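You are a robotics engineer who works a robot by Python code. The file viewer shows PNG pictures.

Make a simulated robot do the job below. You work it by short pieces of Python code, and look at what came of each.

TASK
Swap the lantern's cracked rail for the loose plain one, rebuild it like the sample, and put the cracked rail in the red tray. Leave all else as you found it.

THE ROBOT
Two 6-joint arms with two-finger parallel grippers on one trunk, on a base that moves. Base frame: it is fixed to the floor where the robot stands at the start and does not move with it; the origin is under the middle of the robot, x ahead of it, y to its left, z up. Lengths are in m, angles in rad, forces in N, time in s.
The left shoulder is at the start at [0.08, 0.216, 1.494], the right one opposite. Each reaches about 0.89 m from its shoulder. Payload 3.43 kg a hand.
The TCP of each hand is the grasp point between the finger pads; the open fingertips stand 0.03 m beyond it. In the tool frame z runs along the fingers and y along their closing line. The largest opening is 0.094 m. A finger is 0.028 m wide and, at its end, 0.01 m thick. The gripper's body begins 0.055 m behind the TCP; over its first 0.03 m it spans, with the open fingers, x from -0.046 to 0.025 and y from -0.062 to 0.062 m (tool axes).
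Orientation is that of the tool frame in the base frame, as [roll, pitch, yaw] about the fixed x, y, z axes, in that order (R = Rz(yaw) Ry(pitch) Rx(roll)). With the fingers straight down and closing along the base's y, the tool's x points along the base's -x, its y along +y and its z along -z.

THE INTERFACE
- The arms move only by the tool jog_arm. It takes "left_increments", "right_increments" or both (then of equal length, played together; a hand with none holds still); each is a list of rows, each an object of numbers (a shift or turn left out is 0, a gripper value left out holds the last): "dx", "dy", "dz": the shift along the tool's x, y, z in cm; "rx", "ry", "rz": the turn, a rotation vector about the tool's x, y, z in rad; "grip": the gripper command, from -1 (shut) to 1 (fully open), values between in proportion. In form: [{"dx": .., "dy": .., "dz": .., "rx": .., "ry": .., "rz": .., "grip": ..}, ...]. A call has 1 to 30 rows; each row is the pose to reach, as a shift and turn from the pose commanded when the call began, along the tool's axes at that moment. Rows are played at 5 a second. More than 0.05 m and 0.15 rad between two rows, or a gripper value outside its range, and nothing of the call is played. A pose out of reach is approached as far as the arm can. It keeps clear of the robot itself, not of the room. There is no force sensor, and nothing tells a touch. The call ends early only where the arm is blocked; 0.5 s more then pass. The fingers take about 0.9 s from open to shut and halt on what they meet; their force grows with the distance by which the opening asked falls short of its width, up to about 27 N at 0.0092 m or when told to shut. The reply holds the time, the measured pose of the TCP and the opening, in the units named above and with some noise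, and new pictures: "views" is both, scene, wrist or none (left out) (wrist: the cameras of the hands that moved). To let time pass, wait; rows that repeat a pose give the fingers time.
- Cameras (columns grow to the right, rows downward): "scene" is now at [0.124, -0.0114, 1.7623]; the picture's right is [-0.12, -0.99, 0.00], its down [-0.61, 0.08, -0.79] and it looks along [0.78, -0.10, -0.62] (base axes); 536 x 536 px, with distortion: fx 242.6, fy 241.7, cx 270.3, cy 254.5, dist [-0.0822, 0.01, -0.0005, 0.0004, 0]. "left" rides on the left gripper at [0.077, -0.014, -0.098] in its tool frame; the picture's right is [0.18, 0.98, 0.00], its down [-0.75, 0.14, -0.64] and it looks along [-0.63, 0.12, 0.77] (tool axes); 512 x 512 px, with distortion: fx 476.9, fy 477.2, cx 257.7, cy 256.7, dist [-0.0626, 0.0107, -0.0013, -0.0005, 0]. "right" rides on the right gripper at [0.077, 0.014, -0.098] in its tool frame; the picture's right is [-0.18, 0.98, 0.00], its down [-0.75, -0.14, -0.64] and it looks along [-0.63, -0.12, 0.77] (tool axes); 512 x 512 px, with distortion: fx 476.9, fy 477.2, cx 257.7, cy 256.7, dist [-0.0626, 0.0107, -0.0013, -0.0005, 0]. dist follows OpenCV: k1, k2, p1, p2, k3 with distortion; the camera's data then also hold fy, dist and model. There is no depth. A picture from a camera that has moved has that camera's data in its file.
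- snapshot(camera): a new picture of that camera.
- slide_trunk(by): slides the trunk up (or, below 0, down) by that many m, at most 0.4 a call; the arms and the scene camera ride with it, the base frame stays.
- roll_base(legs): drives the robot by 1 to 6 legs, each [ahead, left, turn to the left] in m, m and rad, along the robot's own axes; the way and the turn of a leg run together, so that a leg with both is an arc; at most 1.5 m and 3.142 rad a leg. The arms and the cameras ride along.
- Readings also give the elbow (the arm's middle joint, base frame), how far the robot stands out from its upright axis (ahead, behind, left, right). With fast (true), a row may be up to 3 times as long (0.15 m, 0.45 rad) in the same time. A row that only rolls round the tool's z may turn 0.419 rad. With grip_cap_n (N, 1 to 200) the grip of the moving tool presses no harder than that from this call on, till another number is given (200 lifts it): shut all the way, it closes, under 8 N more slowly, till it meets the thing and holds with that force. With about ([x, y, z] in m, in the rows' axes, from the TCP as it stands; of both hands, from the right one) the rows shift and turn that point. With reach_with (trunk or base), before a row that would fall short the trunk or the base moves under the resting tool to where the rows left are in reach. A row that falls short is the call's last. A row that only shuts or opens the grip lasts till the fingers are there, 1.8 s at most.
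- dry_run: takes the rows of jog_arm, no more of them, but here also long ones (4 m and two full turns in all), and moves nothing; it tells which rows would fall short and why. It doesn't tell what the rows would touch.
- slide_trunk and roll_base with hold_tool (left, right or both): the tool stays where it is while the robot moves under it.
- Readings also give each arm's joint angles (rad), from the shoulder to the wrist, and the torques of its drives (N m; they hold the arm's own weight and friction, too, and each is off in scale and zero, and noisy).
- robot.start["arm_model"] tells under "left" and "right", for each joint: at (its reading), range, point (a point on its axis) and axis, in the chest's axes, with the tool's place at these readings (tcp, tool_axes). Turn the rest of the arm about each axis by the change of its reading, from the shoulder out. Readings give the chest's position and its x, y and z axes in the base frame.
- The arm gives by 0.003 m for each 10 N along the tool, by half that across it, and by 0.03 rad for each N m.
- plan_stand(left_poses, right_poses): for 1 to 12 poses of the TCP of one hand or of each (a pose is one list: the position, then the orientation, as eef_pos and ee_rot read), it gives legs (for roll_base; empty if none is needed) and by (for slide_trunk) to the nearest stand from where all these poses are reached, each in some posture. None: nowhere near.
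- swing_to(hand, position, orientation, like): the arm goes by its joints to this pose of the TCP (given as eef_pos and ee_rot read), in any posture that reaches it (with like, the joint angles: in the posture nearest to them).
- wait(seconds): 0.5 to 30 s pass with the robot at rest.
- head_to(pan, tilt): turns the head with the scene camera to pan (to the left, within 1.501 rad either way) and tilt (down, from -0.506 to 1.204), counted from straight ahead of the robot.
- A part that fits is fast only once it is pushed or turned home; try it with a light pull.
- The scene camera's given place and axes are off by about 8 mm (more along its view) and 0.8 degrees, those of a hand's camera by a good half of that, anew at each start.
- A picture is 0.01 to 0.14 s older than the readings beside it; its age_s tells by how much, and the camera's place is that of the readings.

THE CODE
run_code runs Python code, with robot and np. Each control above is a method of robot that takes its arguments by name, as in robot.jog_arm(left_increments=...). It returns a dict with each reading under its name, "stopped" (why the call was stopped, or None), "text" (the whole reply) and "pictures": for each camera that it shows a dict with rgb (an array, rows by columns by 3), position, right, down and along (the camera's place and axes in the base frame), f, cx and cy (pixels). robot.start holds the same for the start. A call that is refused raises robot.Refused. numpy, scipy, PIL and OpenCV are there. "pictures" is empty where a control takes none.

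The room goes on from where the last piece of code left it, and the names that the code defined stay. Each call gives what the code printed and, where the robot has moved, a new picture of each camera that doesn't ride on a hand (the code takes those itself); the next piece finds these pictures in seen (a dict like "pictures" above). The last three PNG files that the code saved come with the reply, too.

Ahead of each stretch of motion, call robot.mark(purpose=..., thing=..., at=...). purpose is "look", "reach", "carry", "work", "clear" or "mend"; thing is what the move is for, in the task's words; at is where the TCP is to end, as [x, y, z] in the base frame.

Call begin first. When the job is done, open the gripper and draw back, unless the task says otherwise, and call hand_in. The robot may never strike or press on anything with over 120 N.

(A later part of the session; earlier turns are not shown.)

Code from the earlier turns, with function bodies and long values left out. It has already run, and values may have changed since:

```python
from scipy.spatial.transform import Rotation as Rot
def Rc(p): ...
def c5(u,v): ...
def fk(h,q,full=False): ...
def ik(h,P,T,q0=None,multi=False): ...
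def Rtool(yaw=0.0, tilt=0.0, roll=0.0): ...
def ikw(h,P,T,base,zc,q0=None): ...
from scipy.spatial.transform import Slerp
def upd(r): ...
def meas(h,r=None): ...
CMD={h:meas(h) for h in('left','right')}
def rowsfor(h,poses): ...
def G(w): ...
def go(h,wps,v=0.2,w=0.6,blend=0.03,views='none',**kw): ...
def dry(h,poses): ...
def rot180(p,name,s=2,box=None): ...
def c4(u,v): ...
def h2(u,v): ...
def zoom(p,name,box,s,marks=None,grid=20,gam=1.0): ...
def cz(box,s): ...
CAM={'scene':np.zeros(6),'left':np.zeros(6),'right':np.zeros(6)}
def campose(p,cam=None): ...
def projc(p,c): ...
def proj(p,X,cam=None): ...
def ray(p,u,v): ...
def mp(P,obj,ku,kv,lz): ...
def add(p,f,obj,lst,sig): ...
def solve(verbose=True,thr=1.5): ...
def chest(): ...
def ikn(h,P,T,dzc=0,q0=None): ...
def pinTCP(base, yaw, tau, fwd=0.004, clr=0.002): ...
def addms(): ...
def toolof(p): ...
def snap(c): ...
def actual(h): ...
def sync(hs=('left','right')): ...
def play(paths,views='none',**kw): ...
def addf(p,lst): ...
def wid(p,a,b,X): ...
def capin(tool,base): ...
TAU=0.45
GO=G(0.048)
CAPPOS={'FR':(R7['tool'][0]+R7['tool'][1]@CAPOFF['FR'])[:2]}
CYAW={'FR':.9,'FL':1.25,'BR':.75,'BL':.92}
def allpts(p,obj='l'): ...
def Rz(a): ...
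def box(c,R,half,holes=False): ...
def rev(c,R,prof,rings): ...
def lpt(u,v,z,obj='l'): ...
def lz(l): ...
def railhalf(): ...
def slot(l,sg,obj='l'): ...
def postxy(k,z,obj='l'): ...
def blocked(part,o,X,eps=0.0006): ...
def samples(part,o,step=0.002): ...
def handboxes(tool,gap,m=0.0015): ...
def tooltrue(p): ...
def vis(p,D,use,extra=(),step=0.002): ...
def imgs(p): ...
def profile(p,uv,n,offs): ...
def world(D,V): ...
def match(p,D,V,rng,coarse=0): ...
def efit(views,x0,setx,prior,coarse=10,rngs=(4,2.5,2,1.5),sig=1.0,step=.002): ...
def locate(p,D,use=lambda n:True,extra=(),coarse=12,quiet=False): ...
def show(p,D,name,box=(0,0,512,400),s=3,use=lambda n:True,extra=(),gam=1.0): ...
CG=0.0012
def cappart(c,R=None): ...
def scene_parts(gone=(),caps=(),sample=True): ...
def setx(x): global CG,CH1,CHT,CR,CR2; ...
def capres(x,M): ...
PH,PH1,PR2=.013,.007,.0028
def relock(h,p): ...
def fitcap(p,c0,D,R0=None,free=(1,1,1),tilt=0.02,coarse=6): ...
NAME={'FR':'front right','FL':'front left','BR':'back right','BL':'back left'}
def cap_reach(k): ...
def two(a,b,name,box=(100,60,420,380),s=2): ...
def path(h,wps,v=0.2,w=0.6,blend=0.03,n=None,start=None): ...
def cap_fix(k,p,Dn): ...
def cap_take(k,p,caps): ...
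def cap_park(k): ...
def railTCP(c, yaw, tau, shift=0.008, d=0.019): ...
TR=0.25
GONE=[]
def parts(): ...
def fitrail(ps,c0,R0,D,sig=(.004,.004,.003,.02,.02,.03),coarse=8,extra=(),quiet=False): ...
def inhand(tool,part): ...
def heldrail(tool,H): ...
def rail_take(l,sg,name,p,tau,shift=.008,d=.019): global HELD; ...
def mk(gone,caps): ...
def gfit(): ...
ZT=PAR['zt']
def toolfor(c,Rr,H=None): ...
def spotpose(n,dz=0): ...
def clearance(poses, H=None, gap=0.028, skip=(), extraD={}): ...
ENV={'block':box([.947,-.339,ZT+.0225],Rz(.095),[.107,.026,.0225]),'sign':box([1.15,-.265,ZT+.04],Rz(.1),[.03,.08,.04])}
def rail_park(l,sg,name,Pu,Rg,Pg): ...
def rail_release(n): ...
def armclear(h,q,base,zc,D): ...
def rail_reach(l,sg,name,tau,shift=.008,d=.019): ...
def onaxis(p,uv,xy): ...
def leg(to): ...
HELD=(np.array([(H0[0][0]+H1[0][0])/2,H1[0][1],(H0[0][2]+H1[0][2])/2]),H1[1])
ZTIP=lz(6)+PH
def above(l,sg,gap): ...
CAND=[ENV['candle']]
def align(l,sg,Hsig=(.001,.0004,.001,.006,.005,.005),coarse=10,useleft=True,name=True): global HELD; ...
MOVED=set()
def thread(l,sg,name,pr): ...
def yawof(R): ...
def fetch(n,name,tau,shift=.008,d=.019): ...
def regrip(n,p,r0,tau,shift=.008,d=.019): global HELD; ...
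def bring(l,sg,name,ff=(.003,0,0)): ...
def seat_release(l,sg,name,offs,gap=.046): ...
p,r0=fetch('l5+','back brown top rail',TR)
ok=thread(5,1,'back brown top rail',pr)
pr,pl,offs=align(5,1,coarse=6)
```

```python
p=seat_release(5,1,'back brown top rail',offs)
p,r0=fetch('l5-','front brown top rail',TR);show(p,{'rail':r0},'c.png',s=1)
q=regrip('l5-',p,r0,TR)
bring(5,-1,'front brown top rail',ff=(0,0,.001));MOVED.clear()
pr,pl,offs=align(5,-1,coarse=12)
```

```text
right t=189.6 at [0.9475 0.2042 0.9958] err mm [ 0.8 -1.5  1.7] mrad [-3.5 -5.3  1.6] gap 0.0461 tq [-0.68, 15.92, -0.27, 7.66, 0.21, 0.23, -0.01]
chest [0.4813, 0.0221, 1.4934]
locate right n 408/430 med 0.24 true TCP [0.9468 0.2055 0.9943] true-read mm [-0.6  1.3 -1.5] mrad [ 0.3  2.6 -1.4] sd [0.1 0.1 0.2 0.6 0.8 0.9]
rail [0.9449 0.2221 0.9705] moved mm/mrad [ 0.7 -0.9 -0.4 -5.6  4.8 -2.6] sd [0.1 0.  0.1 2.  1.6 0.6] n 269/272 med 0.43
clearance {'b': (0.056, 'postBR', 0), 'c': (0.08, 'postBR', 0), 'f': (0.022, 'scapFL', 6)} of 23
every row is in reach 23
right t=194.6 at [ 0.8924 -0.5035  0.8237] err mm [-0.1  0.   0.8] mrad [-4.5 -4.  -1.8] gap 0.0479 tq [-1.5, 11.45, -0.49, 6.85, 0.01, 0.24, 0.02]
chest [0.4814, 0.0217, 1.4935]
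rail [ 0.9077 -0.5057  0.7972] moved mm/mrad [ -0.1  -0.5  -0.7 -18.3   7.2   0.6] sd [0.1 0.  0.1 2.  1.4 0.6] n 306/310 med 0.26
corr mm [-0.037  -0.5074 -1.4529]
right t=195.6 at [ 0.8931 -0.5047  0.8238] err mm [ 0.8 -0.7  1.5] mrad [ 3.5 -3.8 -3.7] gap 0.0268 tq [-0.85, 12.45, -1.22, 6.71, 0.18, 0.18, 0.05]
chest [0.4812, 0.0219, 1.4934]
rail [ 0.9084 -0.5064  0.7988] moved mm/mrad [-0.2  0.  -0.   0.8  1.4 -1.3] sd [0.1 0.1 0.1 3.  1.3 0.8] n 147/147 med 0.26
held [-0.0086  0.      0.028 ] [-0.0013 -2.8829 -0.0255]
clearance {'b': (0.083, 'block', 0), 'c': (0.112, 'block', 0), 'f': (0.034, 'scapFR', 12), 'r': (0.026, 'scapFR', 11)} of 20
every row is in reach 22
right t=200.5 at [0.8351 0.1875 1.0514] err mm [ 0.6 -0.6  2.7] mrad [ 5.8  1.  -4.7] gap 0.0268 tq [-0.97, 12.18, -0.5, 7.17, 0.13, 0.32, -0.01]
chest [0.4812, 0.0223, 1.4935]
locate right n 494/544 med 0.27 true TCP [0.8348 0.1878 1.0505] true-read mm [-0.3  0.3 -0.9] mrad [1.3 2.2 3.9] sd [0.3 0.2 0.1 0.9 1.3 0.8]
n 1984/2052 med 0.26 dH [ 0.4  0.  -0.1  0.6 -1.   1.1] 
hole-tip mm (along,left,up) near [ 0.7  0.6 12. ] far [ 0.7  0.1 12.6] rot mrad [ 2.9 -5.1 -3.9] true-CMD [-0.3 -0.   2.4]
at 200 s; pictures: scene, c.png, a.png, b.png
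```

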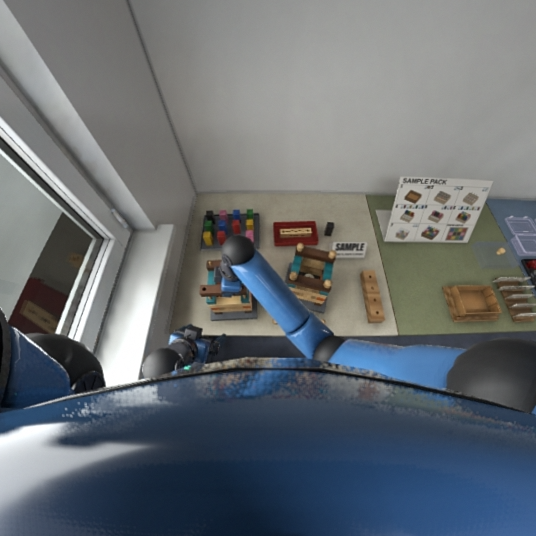

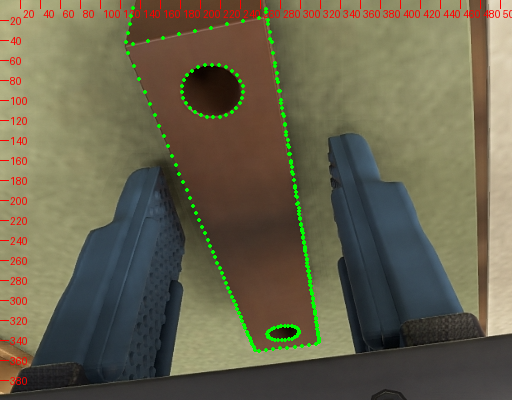

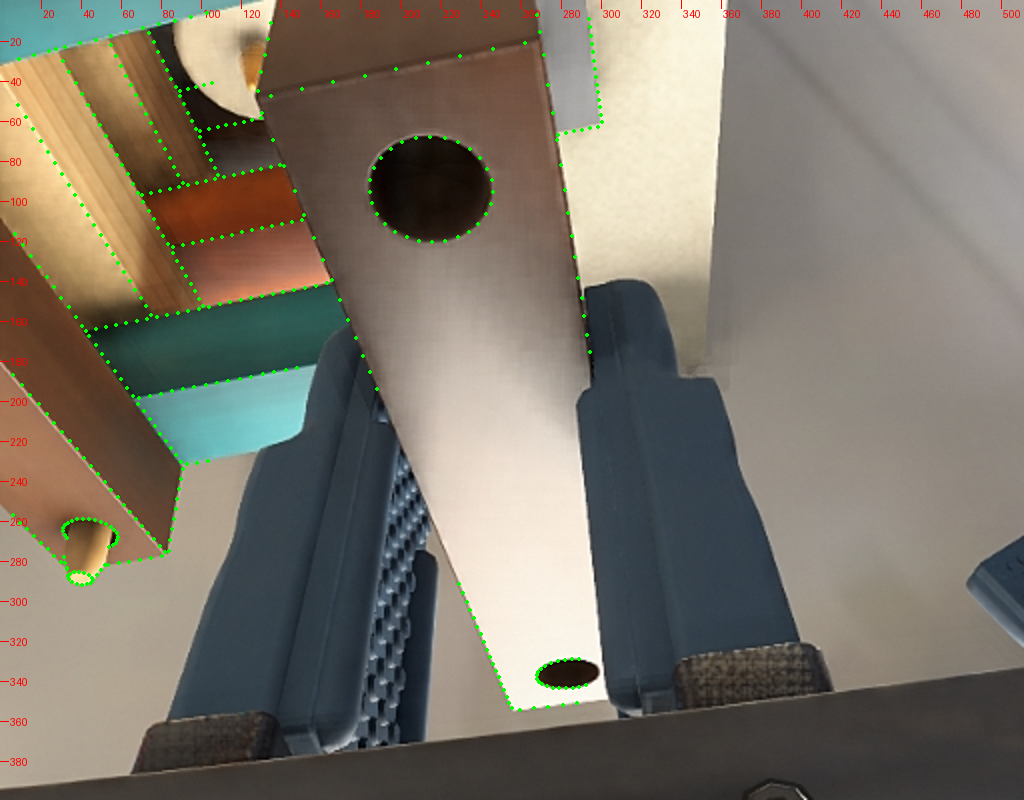

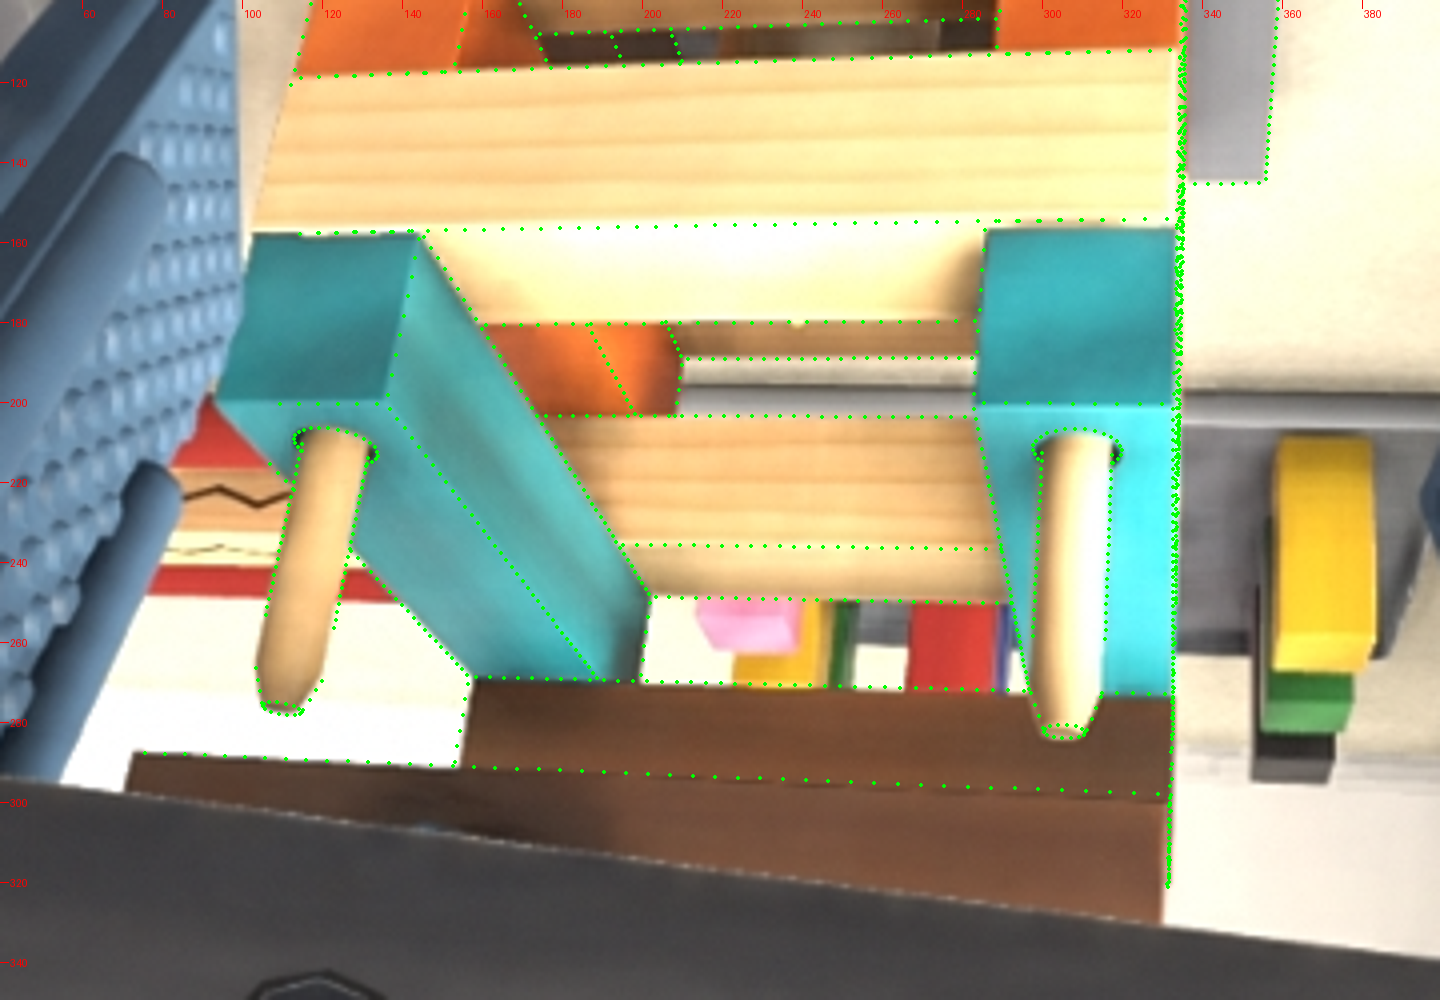

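```python
ok=thread(5,-1,'front brown top rail',pr);print(ok)
pr,pl,offs=align(5,-1,coarse=6);print('seat gap mm',[(o[2]+ZTIP-lz(5))*1e3 for o in offs])
```

```text
right t=202.1 at [0.8355 0.1874 1.0226] err mm [ 0.9 -0.3 -0.3] mrad [-0.6 -1.4  2.5] gap 0.0268 tq [-0.49, 11.88, -0.61, 7.21, 0.09, 0.25, -0.13]
chest [0.4812, 0.0221, 1.4935]
right t=203.2 at [0.8363 0.1869 0.9969] err mm [ 1.7 -0.9  1.6] mrad [-2.7 -5.2  5.1] gap 0.0268 tq [-0.95, 10.57, -1.12, 6.15, 0.13, 0.54, -0.04]
chest [0.4807, 0.022, 1.4936]
True
locate right n 392/404 med 0.24 true TCP [0.835  0.1872 0.9963] true-read mm [-1.4  0.3 -0.6] mrad [-1.1  2.3 -3. ] sd [0.1 0.1 0.1 0.7 0.6 0.9]
n 1710/1771 med 0.29 dH [-0.  -0.   0.  -0.3 -0.6 -0. ] 
hole-tip mm (along,left,up) near [ -0.7  -0.5 -42.5] far [ -0.7  -0.3 -42.8] rot mrad [-2.1  2.6  1.4] true-CMD [ 0.4 -0.5  0.9]
seat gap mm [np.float64(0.3811188422188083), np.float64(0.09056981958444066)]
at 203 s; pictures: scene, a.png, b.png
```

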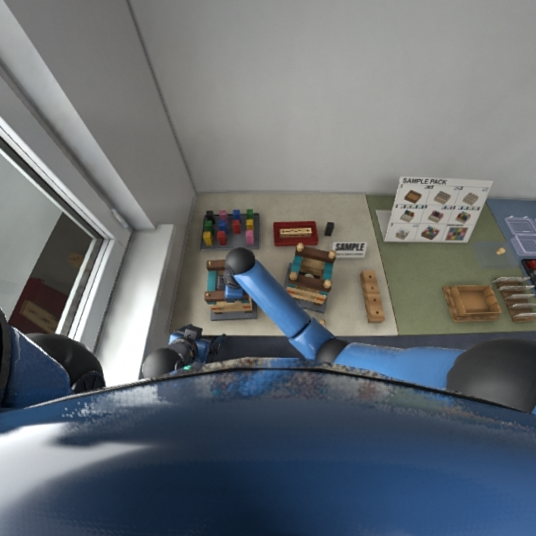

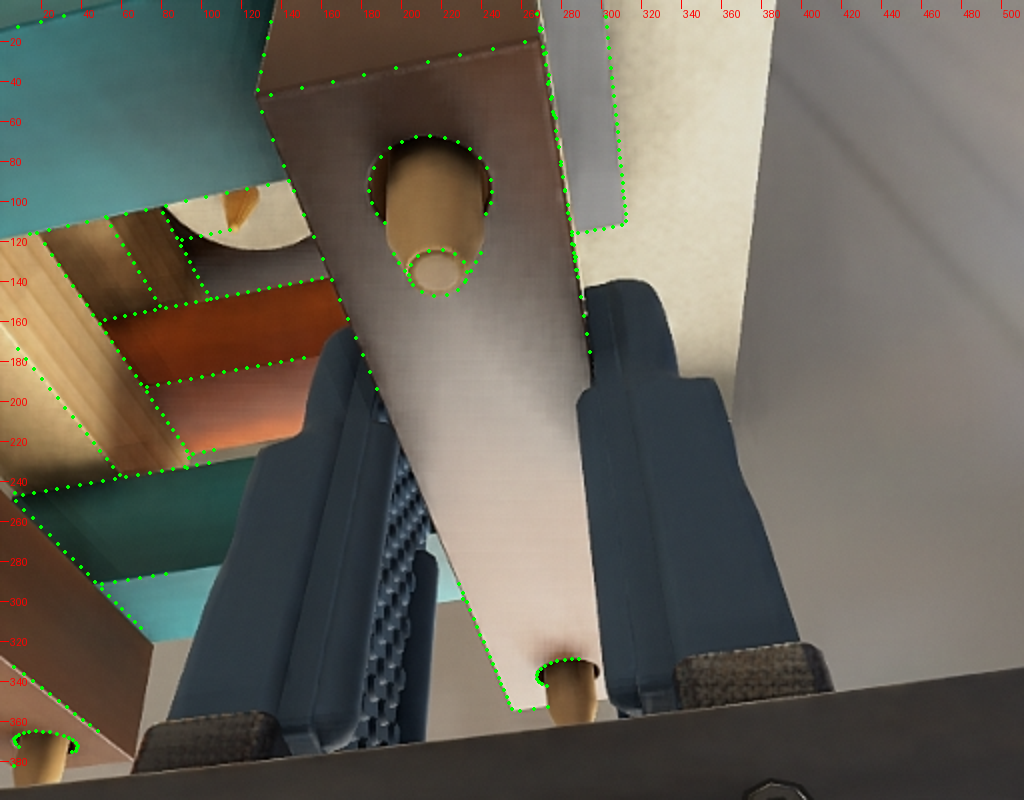

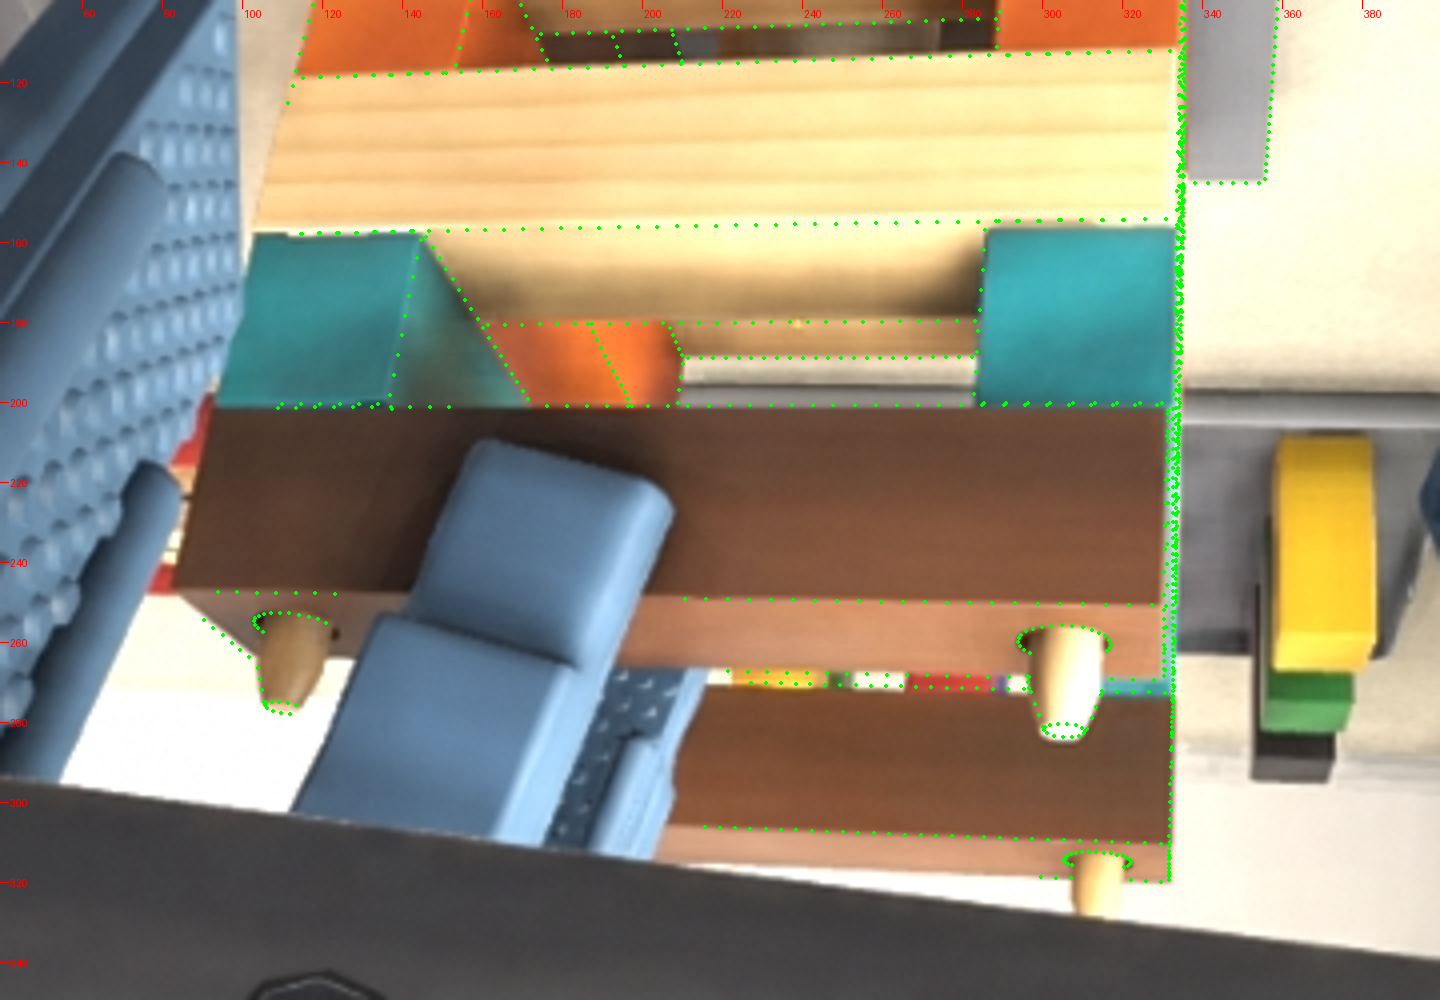

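```python
CAPSON=[]
def parts():
    D=scene_parts(gone=GONE,caps=CAPSON)
    for n in D:
        if n[0]=='l' and n[1] in '345': D[n]['holes']=True
    return D
def cap_fetch(k):
    P,R=CMD['right'];Pg,Rg=pinTCP(np.r_[CAPPOS[k],ZT],.3,TAU,fwd=.005,clr=.003);Pg=Pg-[.002,0,0]
    Rm=Slerp([0,1],Rot.from_matrix([R,Rg]));m=lambda t:Rm(t).as_matrix()
    pp=path('right',[(np.r_[P[:2],1.068],R,None,.14),([.805,Pg[1]+.025,1.068],m(.75),GO),(Pg+[0,0,.045],Rg,GO),(Pg,Rg,GO,.07)],v=.24,w=.7,blend=.025)
    ENV.pop('cap'+k);clearance(pp[2:],None,.048,extraD=ENV);t=robot.dry_run(right_increments=rowsfor('right',pp[:30]))['text'];print(t,len(pp));assert t.startswith('every')
    robot.mark(purpose='reach',thing='lantern cap (%s)'%NAME[k],at=Pg.tolist());play({'right':pp})
    p=snap('right');c=fitcap(p,np.r_[CAPPOS[k],ZT],{},tilt=.003,coarse=16);return p,c
def cap_grip(k,p,c):
    global CH
    CMD['right']=p['tool'];Pg,Rg=pinTCP(c['c'],.3,TAU,fwd=.005,clr=.002);e=Pg-p['tool'][0];print('corr mm',e*1e3)
    play({'right':([(Pg,Rg,None)] if np.linalg.norm(e)>.0008 else [])+[(Pg,Rg,-1)]})
    q=snap('right');assert .021<q['gap']<.025
    Hn=(Rg.T@(c['c']-Pg),Rg.T);P,R=q['tool'];c1=fitcap(q,P+R@Hn[0],{},R0=R@Hn[1],tilt=.003,coarse=5);CH=inhand(q['tool'],c1);print('planned',Hn[0],'held',CH[0]);return q
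def heldcap(tool,H): return cappart(tool[0]+tool[1]@H[0],tool[1]@H[1])
def captool(k,dz):
    R=Rtool(CYAW[k],TAU);up=R@CH[1][:,2];R=Rot.from_rotvec(np.cross(up,[0,0,1])).as_matrix()@R
    return postxy(k,ZTIP+dz)-R@CH[0],R
def cap_bring(k):
    P,R=CMD['right'];Ph,Rh=captool(k,.007);Rm=Slerp([0,1],Rot.from_matrix([R,Rh]));m=lambda t:Rm(t).as_matrix()
    pp=path('right',[(P+[-.003,0,.04],R,None,.12),([.80,P[1]+.025,1.075],m(.3)),(np.r_[Ph[:2],1.068],Rh),(Ph,Rh,None,.06)],v=.23,w=.7,blend=.025)
    clearance(pp[2:-2],None,.023,extraD=ENV);t=robot.dry_run(right_increments=rowsfor('right',pp[:30]))['text'];print(t,len(pp));assert t.startswith('every')
    robot.mark(purpose='carry',thing='lantern cap (%s)'%NAME[k],at=Ph.tolist());play({'right':pp})
def cap_align(k,coarse=12):
    global CH
    pr=snap('right');D=parts();locate(pr,D,extra=CAND+[heldcap(pr['tool'],CH)],coarse=coarse)
    T=tooltrue(pr);h=heldcap(T,CH);c=fitcap(pr,h['c'],D,R0=h['R'],tilt=.003,coarse=4);Hm=inhand(T,c)
    f=np.array([np.cos(CYAW[k]),np.sin(CYAW[k]),0]);M=np.array([f,[-f[1],f[0],0],[0,0,1]])
    print('cap-tip mm (fwd,left,up): as gripped',np.round(M@(h['c']-postxy(k,ZTIP))*1e3,1),'as seen',np.round(M@(c['c']-postxy(k,ZTIP))*1e3,1),'true-CMD',np.round((T[0]-CMD['right'][0])*1e3,1))
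    CH=((CH[0]+Hm[0])/2,CH[1]);D['cap']=c;show(pr,D,'a.png',(60,0,460,330),3,extra=CAND)
    return pr,M@(c['c']-postxy(k,ZTIP))
p=seat_release(5,-1,'front brown top rail',offs);MOVED.clear()
p,c=cap_fetch('BL');show(p,{'cap':c},'c.png',(100,60,420,380),2)
```

```text
right t=204.2 at [0.8347 0.1875 0.9956] err mm [ 0.4 -0.7  0.5] mrad [-2.6 -5.5  4.2] gap 0.046 tq [-0.59, 11.9, -0.52, 7.59, 0.16, 0.19, -0.05]
chest [0.4812, 0.0222, 1.4934]
locate right n 468/482 med 0.26 true TCP [0.8342 0.1883 0.9949] true-read mm [-0.4  0.9 -0.7] mrad [-1.6  2.  -3.1] sd [0.1 0.1 0.1 0.6 0.5 0.8]
rail [0.8317 0.2036 0.9707] moved mm/mrad [ 0.3 -0.1 -0.2  0.3  3.  -0.2] sd [0.1 0.1 0.1 2.8 1.5 0.6] n 207/207 med 0.25
clearance {'b': (0.047, 's5-', 11), 'c': (0.107, 'capBR', 16), 'f': (0.004, 'capBR', 16)} of 17
every row is in reach 19
right t=208.4 at [ 0.8171 -0.1429  0.8183] err mm [ 2.5 -1.  -0.7] mrad [ 4.3 -5.4  6.7] gap 0.048 tq [-1.49, -0.65, -1.14, 6.5, -0.07, 0.53, -0.05]
chest [0.4812, 0.022, 1.4935]
cap [ 0.8186 -0.1399  0.7829] moved mm [-3.2  0.4 -0.1] tilt [-0.001  0.   ] sd [0.3 0.1 0.2 2.9 3. ] n 85/89 med 0.24
at 208 s; pictures: scene, c.png
```

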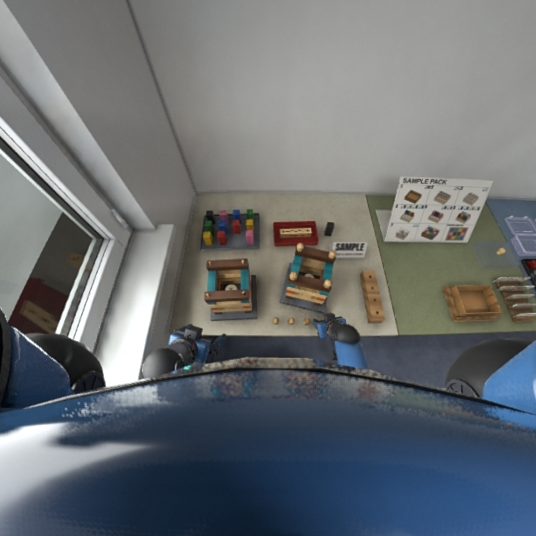

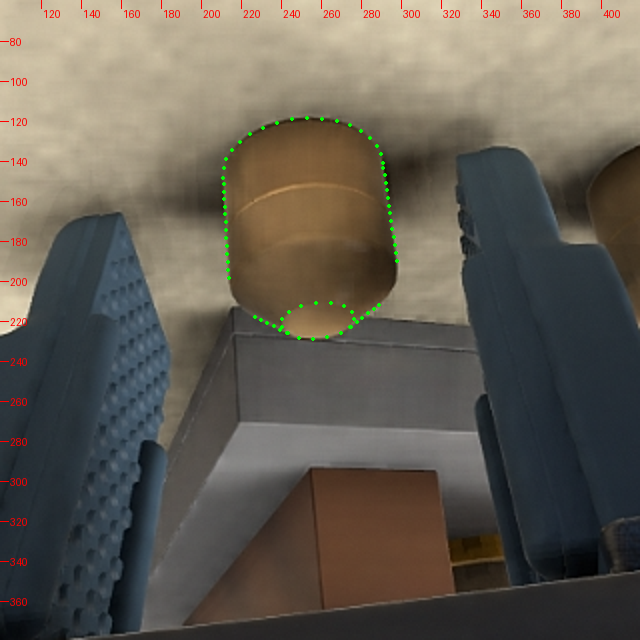

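```python
GO=G(.042)
def cap_grip(k,p,c):
    global CH
    CMD['right']=p['tool'];Pg,Rg=pinTCP(c['c'],.3,TAU,fwd=.005,clr=.002);e=Pg-p['tool'][0];print('corr mm',e*1e3)
    play({'right':([(Pg,Rg,G(.038))] if np.linalg.norm(e)>.0008 else [])+[(Pg,Rg,-1)]})
    q=snap('right');assert .021<q['gap']<.025
    Hn=(Rg.T@(c['c']-Pg),Rg.T);P,R=q['tool'];c1=fitcap(q,P+R@Hn[0],{},R0=R@Hn[1],tilt=.003,coarse=5);CH=inhand(q['tool'],c1);print('planned',Hn[0],'held',CH[0]);return q
q=cap_grip('BL',p,c);zoom(q,'c.png',(100,60,420,380),2)
cap_bring('BL');pr,off=cap_align('BL')
```

```text
corr mm [-3.6814  1.3723 -0.3216]
right t=209.4 at [ 0.8139 -0.1399  0.8178] err mm [ 0.6  1.7 -0.2] mrad [ 3.7  2.8 -5.2] gap 0.0229 tq [-0.54, -1.08, -0.65, 6.41, 0.11, 0.4, -0.07]
chest [0.4811, 0.0221, 1.4935]
cap [ 0.8191 -0.1381  0.7825] moved mm [ 0.1  0.1 -0.2] tilt [-0.001  0.   ] sd [0.4 0.1 0.3 3.  3. ] n 36/38 med 0.19
planned [ 0.0104 -0.      0.034 ] held [0.0104 0.0001 0.0342]
clearance {'b': (0.054, 's5-', 0), 'c': (0.094, 'postFR', 14), 'f': (0.027, 'postBL', 14)} of 15
every row is in reach 19
right t=213.7 at [0.9333 0.2743 1.0403] err mm [ 1.5  1.3 -0.9] mrad [-1.1  7.9  0.6] gap 0.0229 tq [-1.52, 17.0, -0.66, 7.24, -0.14, 0.6, 0.06]
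chest [0.4815, 0.0227, 1.4935]
locate right n 132/137 med 0.23 true TCP [0.9346 0.2734 1.0401] true-read mm [ 1.3 -0.9 -0.2] mrad [ 1.4  6.8 -0.3] sd [0.6 0.5 0.5 3.4 3.7 2.1]
cap [0.9376 0.2783 1.0045] moved mm [ 0.3  0.4 -0.2] tilt [-0.001 -0.   ] sd [0.4 0.4 0.3 3.  3. ] n 38/38 med 0.27
cap-tip mm (fwd,left,up): as gripped [ 1.7 -1.6  5.9] as seen [ 2.2 -1.5  5.7] true-CMD [ 2.8  0.4 -1.1]
at 214 s; pictures: scene, c.png, a.png
```

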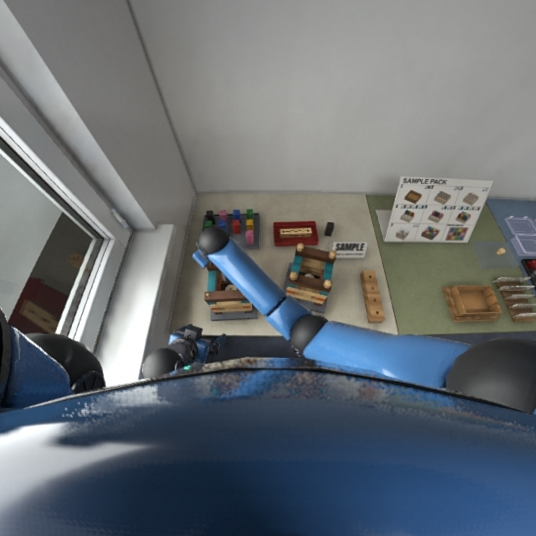

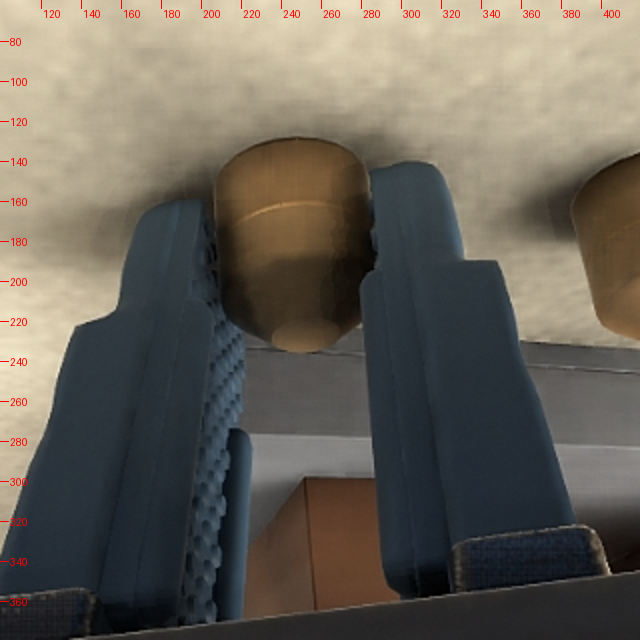

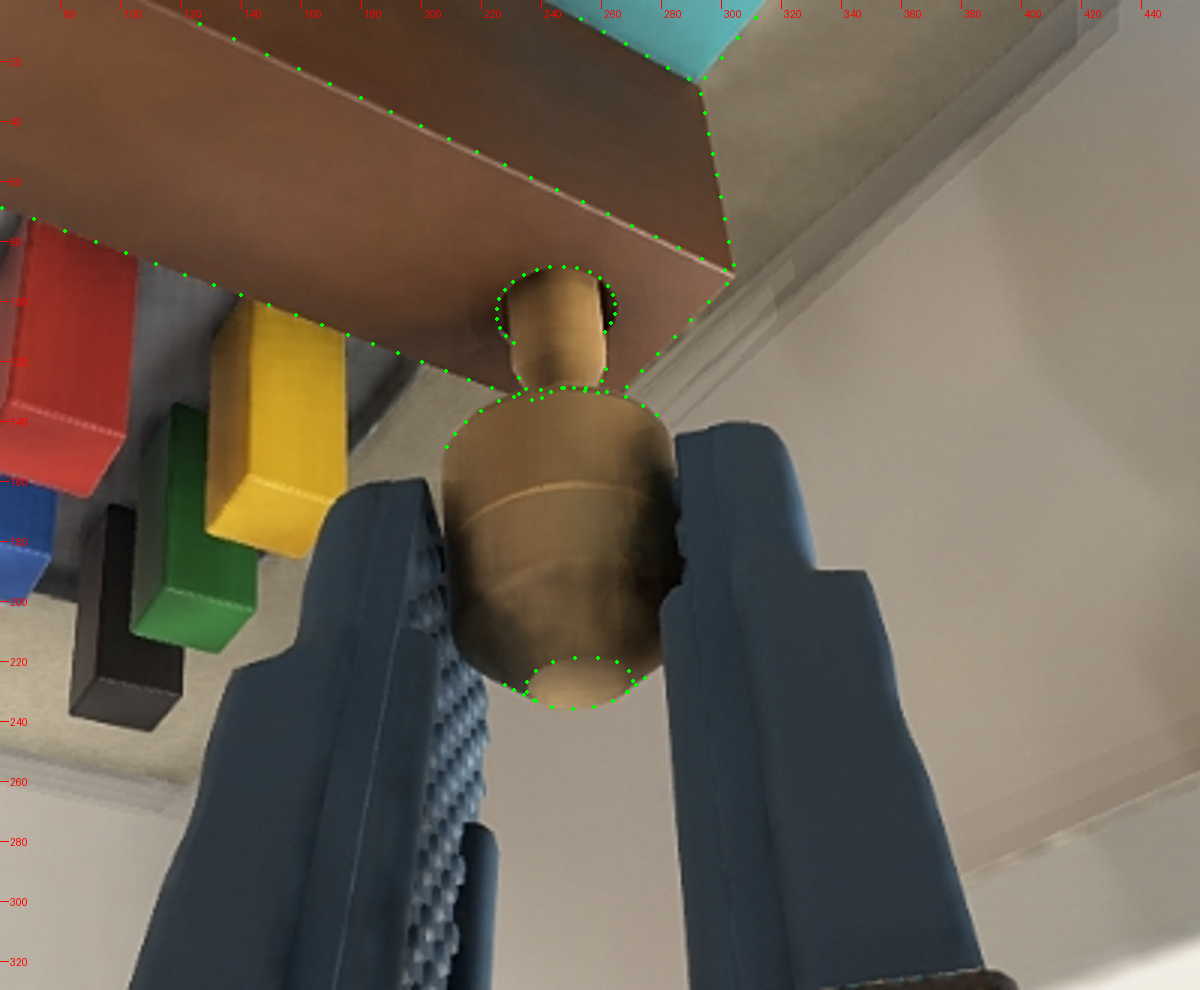

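```python
ADJ={'l5+':(.9449,.2221,-.0026),'l5-':(.8317,.2036,0),'l4+':(.8791,.2687,-.0043),'l4-':(.8967,.1563,.0025),'l3-':(.8313,.2026,0)}
def parts():
    D=scene_parts(gone=GONE,caps=CAPSON)
    for n in D:
        if n[0]=='l' and n[1] in '345': D[n]['holes']=True
        if n in ADJ: D[n]['c'][:2]=ADJ[n][:2];D[n]['R']=Rz(ADJ[n][2])@D[n]['R']
    return D
pr,off=cap_align('BL')
SEAT=CG-PH
def cap_seat(k,pr,press=.0015):
    relock('right',pr);P1,R1=captool(k,.002);P2,_=captool(k,SEAT-press)
    robot.mark(purpose='work',thing='lantern cap (%s)'%NAME[k],at=P2.tolist())
    r=play({'right':path('right',[(P1,R1,None,.015),(P2,R1,None,.02)],blend=.001)})
    p=snap('right');D=parts();D.pop('post'+k);locate(p,D,extra=CAND+[heldcap(p['tool'],CH)],coarse=8)
    h=heldcap(tooltrue(p),CH);c=fitcap(p,h['c'],D,R0=h['R'],tilt=.01,coarse=6);print('cap - seat mm',np.round((c['c']-postxy(k,lz(6)+CG))*1e3,1),'true-CMD',np.round((tooltrue(p)[0]-CMD['right'][0])*1e3,1))
    D['cap']=c;show(p,D,'b.png',(60,0,460,330),3,extra=CAND);return p,c
p,c=cap_seat('BL',pr)
```

```text
locate right n 131/136 med 0.22 true TCP [0.9355 0.2741 1.0401] true-read mm [ 2.2 -0.2 -0.1] mrad [-0.1  6.8 -2. ] sd [0.5 0.5 0.5 3.3 3.3 2. ]
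cap [0.9386 0.279  1.0045] moved mm [ 0.2  0.2 -0.1] tilt [-0.001 -0.   ] sd [0.4 0.4 0.3 3.  3. ] n 38/38 med 0.29
cap-tip mm (fwd,left,up): as gripped [ 3.  -1.9  5.8] as seen [ 3.3 -1.9  5.7] true-CMD [ 3.7  1.1 -1. ]
right t=215.2 at [0.9314 0.2712 1.0229] err mm [-0.1 -1.5  1.3] mrad [ 3.9 -6.8 -0.9] gap 0.0229 tq [-0.07, 13.93, -0.88, 6.47, -0.18, 0.2, -0.1]
chest [0.4809, 0.022, 1.4935]
locate right n 121/122 med 0.23 true TCP [0.9315 0.2725 1.0231] true-read mm [0.1 1.3 0.1] mrad [-0.9  3.9  2.5] sd [0.6 0.4 0.4 2.7 3.7 2. ]
cap [0.9347 0.2767 0.988 ] moved mm [-0.4 -0.6  0.3] tilt [-0.006  0.001] sd [0.3 0.3 0.3 9.6 8.6] n 38/38 med 0.14
cap - seat mm [-0.4 -0.7  0.3] true-CMD [-0.  -0.2  1.5]
at 215 s; pictures: scene, a.png, b.png
```

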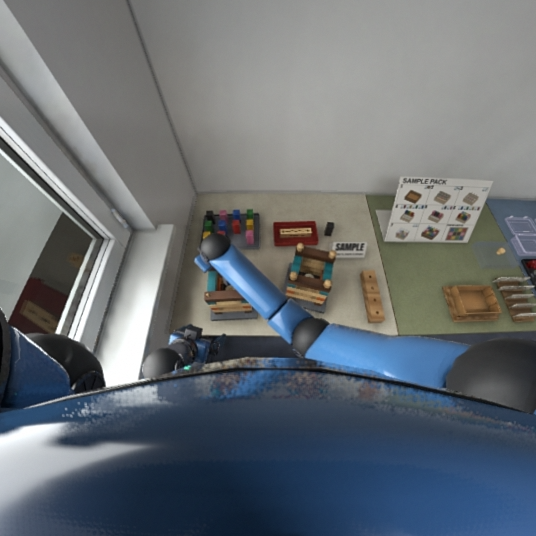

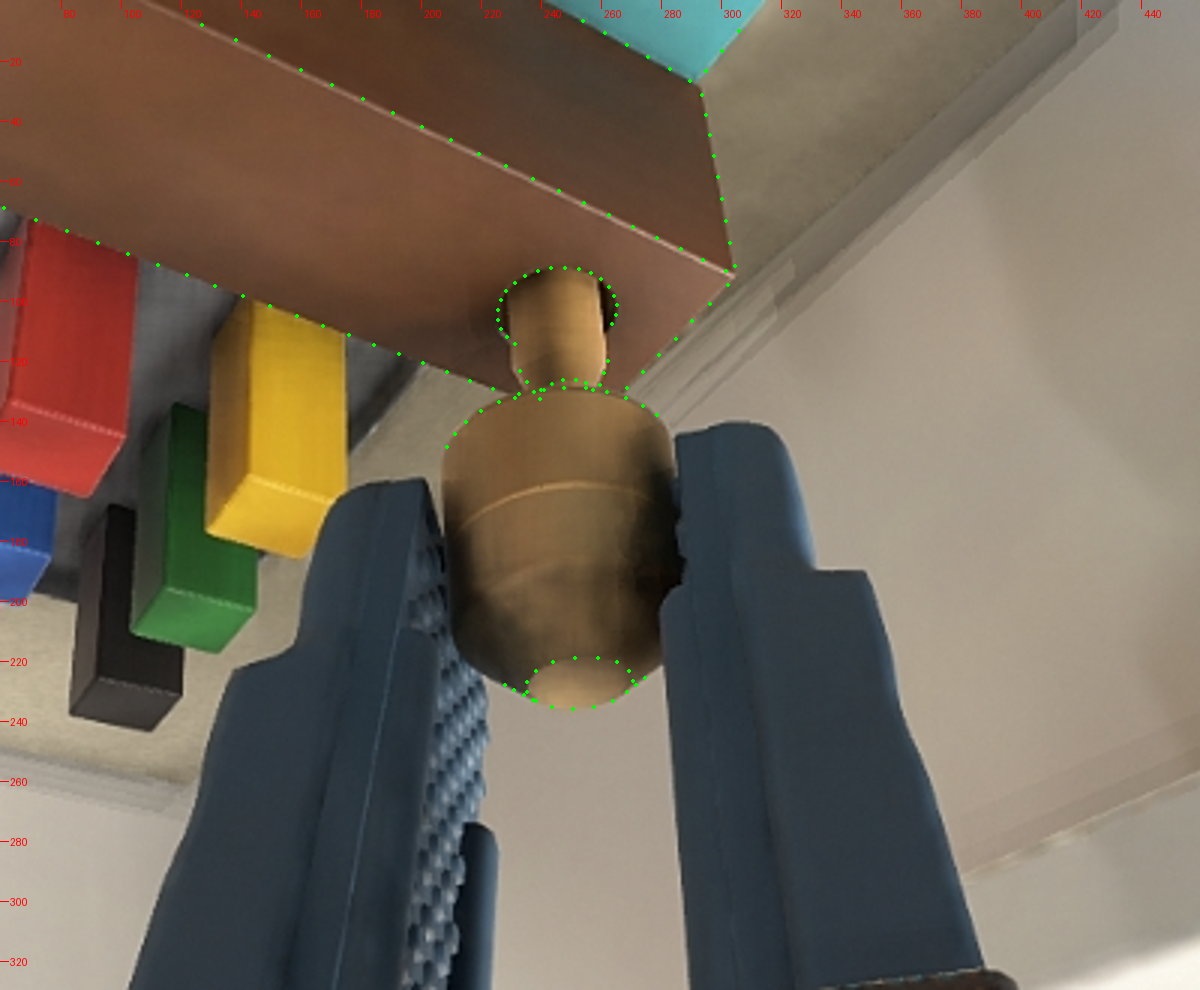

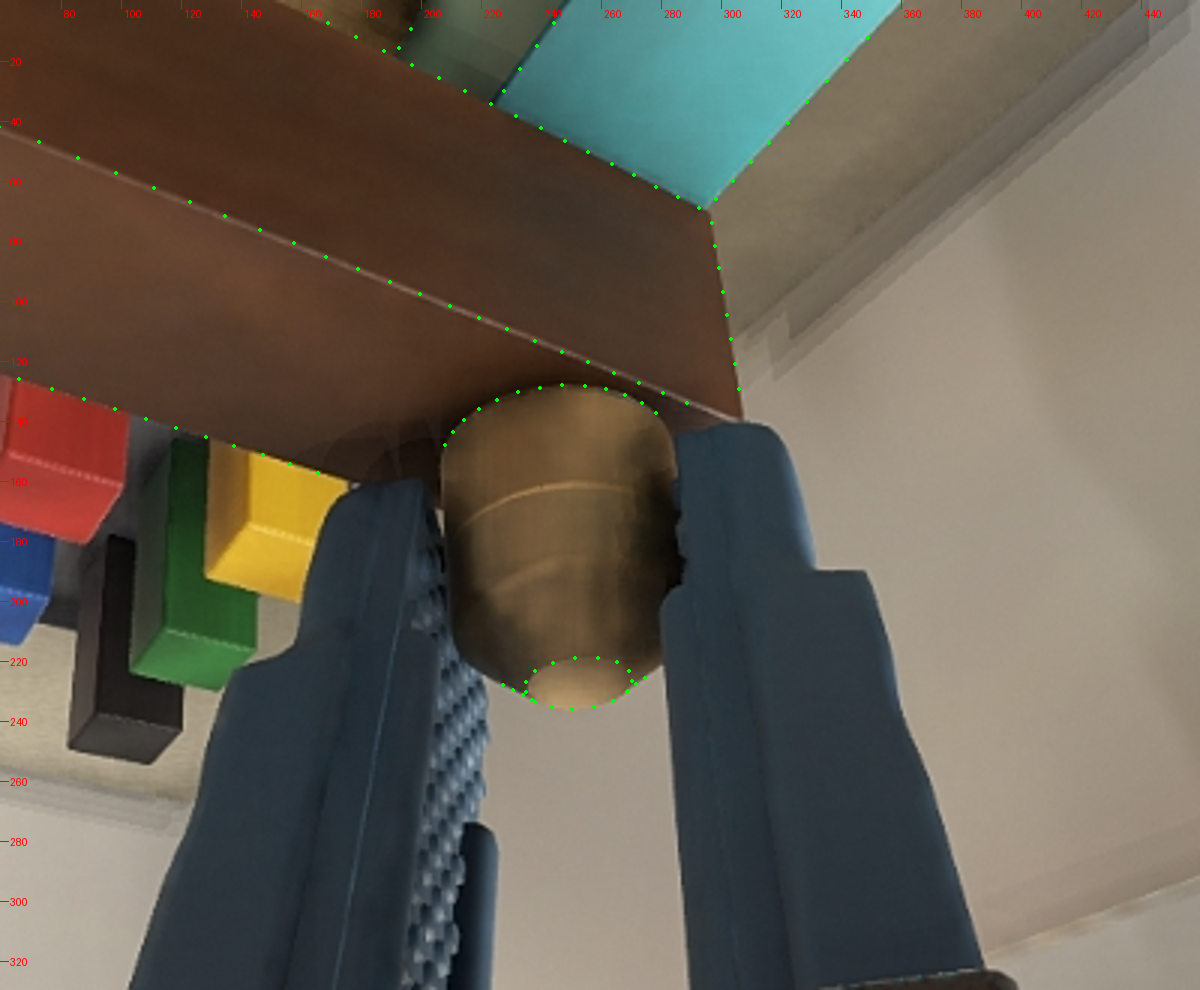

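```python
def capstate(k,tag,ref=None):
    p=snap('right');D=parts();D.pop('post'+k,None)
    if ref is not None:
        # start from the earlier picture's true place
        o,Rw_=campose(ref);p['adj']=np.r_[Rc(p).T@(o-np.array(p['position'])),Rot.from_matrix(Rc(p).T@Rw_).as_rotvec()]-CAM['right']
    locate(p,D,extra=CAND+[heldcap(p['tool'],CH)],coarse=8,quiet=True);T=tooltrue(p)
    h=heldcap(T,CH);c=fitcap(p,h['c'],D,R0=h['R'],tilt=.01,coarse=6)
    print('==',tag,'cap - seat mm',np.round((c['c']-postxy(k,lz(6)+CG))*1e3,1),'true-CMD',np.round((T[0]-CMD['right'][0])*1e3,1),'rail corner px',proj(p,postxy(k,lz(6)))[0]);return p
P,R=CMD['right'];p0=p;print(proj(p0,postxy('BL',lz(6)))[0])
play({'right':[(P-[0,0,.002],R,None),(P-[0,0,.004],R,None)]});p1=capstate('BL','pressed',p0)
play({'right':[(P,R,None),(P+[0,0,.0017],R,None),(P+[0,0,.0027],R,None)]});p2=capstate('BL','pulled',p0)
two(p0,p1,'a.png',(170,30,340,250),4);two(p1,p2,'b.png',(170,30,340,250),4)
```

```text
[246.0196 150.0483]
right t=215.8 at [0.9314 0.2732 1.0228] err mm [-0.1  0.5  5.2] mrad [ 7.4 -9.9  1.2] gap 0.0229 tq [-0.55, 10.02, -1.0, 3.66, -0.24, -0.3, 0.0]
chest [0.481, 0.0208, 1.4941]
cap [0.9348 0.2768 0.9877] moved mm [-0.4 -0.6  0.3] tilt [-0.007  0.001] sd [ 0.3  0.3  0.3 10.2  8.6] n 38/38 med 0.20
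== pressed cap - seat mm [-0.2 -0.6  0.1] true-CMD [-0.  -0.3  5.2] rail corner px [246.1875 150.442 ]
right t=216.9 at [0.9304 0.2724 1.0231] err mm [-1.1 -0.3 -1.2] mrad [ 0.7 -3.7 -1.1] gap 0.0229 tq [-0.91, 18.38, -0.91, 9.01, -0.31, 0.64, 0.03]
chest [0.4818, 0.0221, 1.4933]
cap [0.9347 0.2766 0.9877] moved mm [-0.4 -0.6  0.3] tilt [-0.005 -0.   ] sd [0.3 0.3 0.3 9.5 8.6] n 38/38 med 0.06
== pulled cap - seat mm [-0.4 -0.9  0.1] true-CMD [-0.1 -0.3 -1.5] rail corner px [246.4256 151.0138]
at 217 s; pictures: scene, a.png, b.png
```

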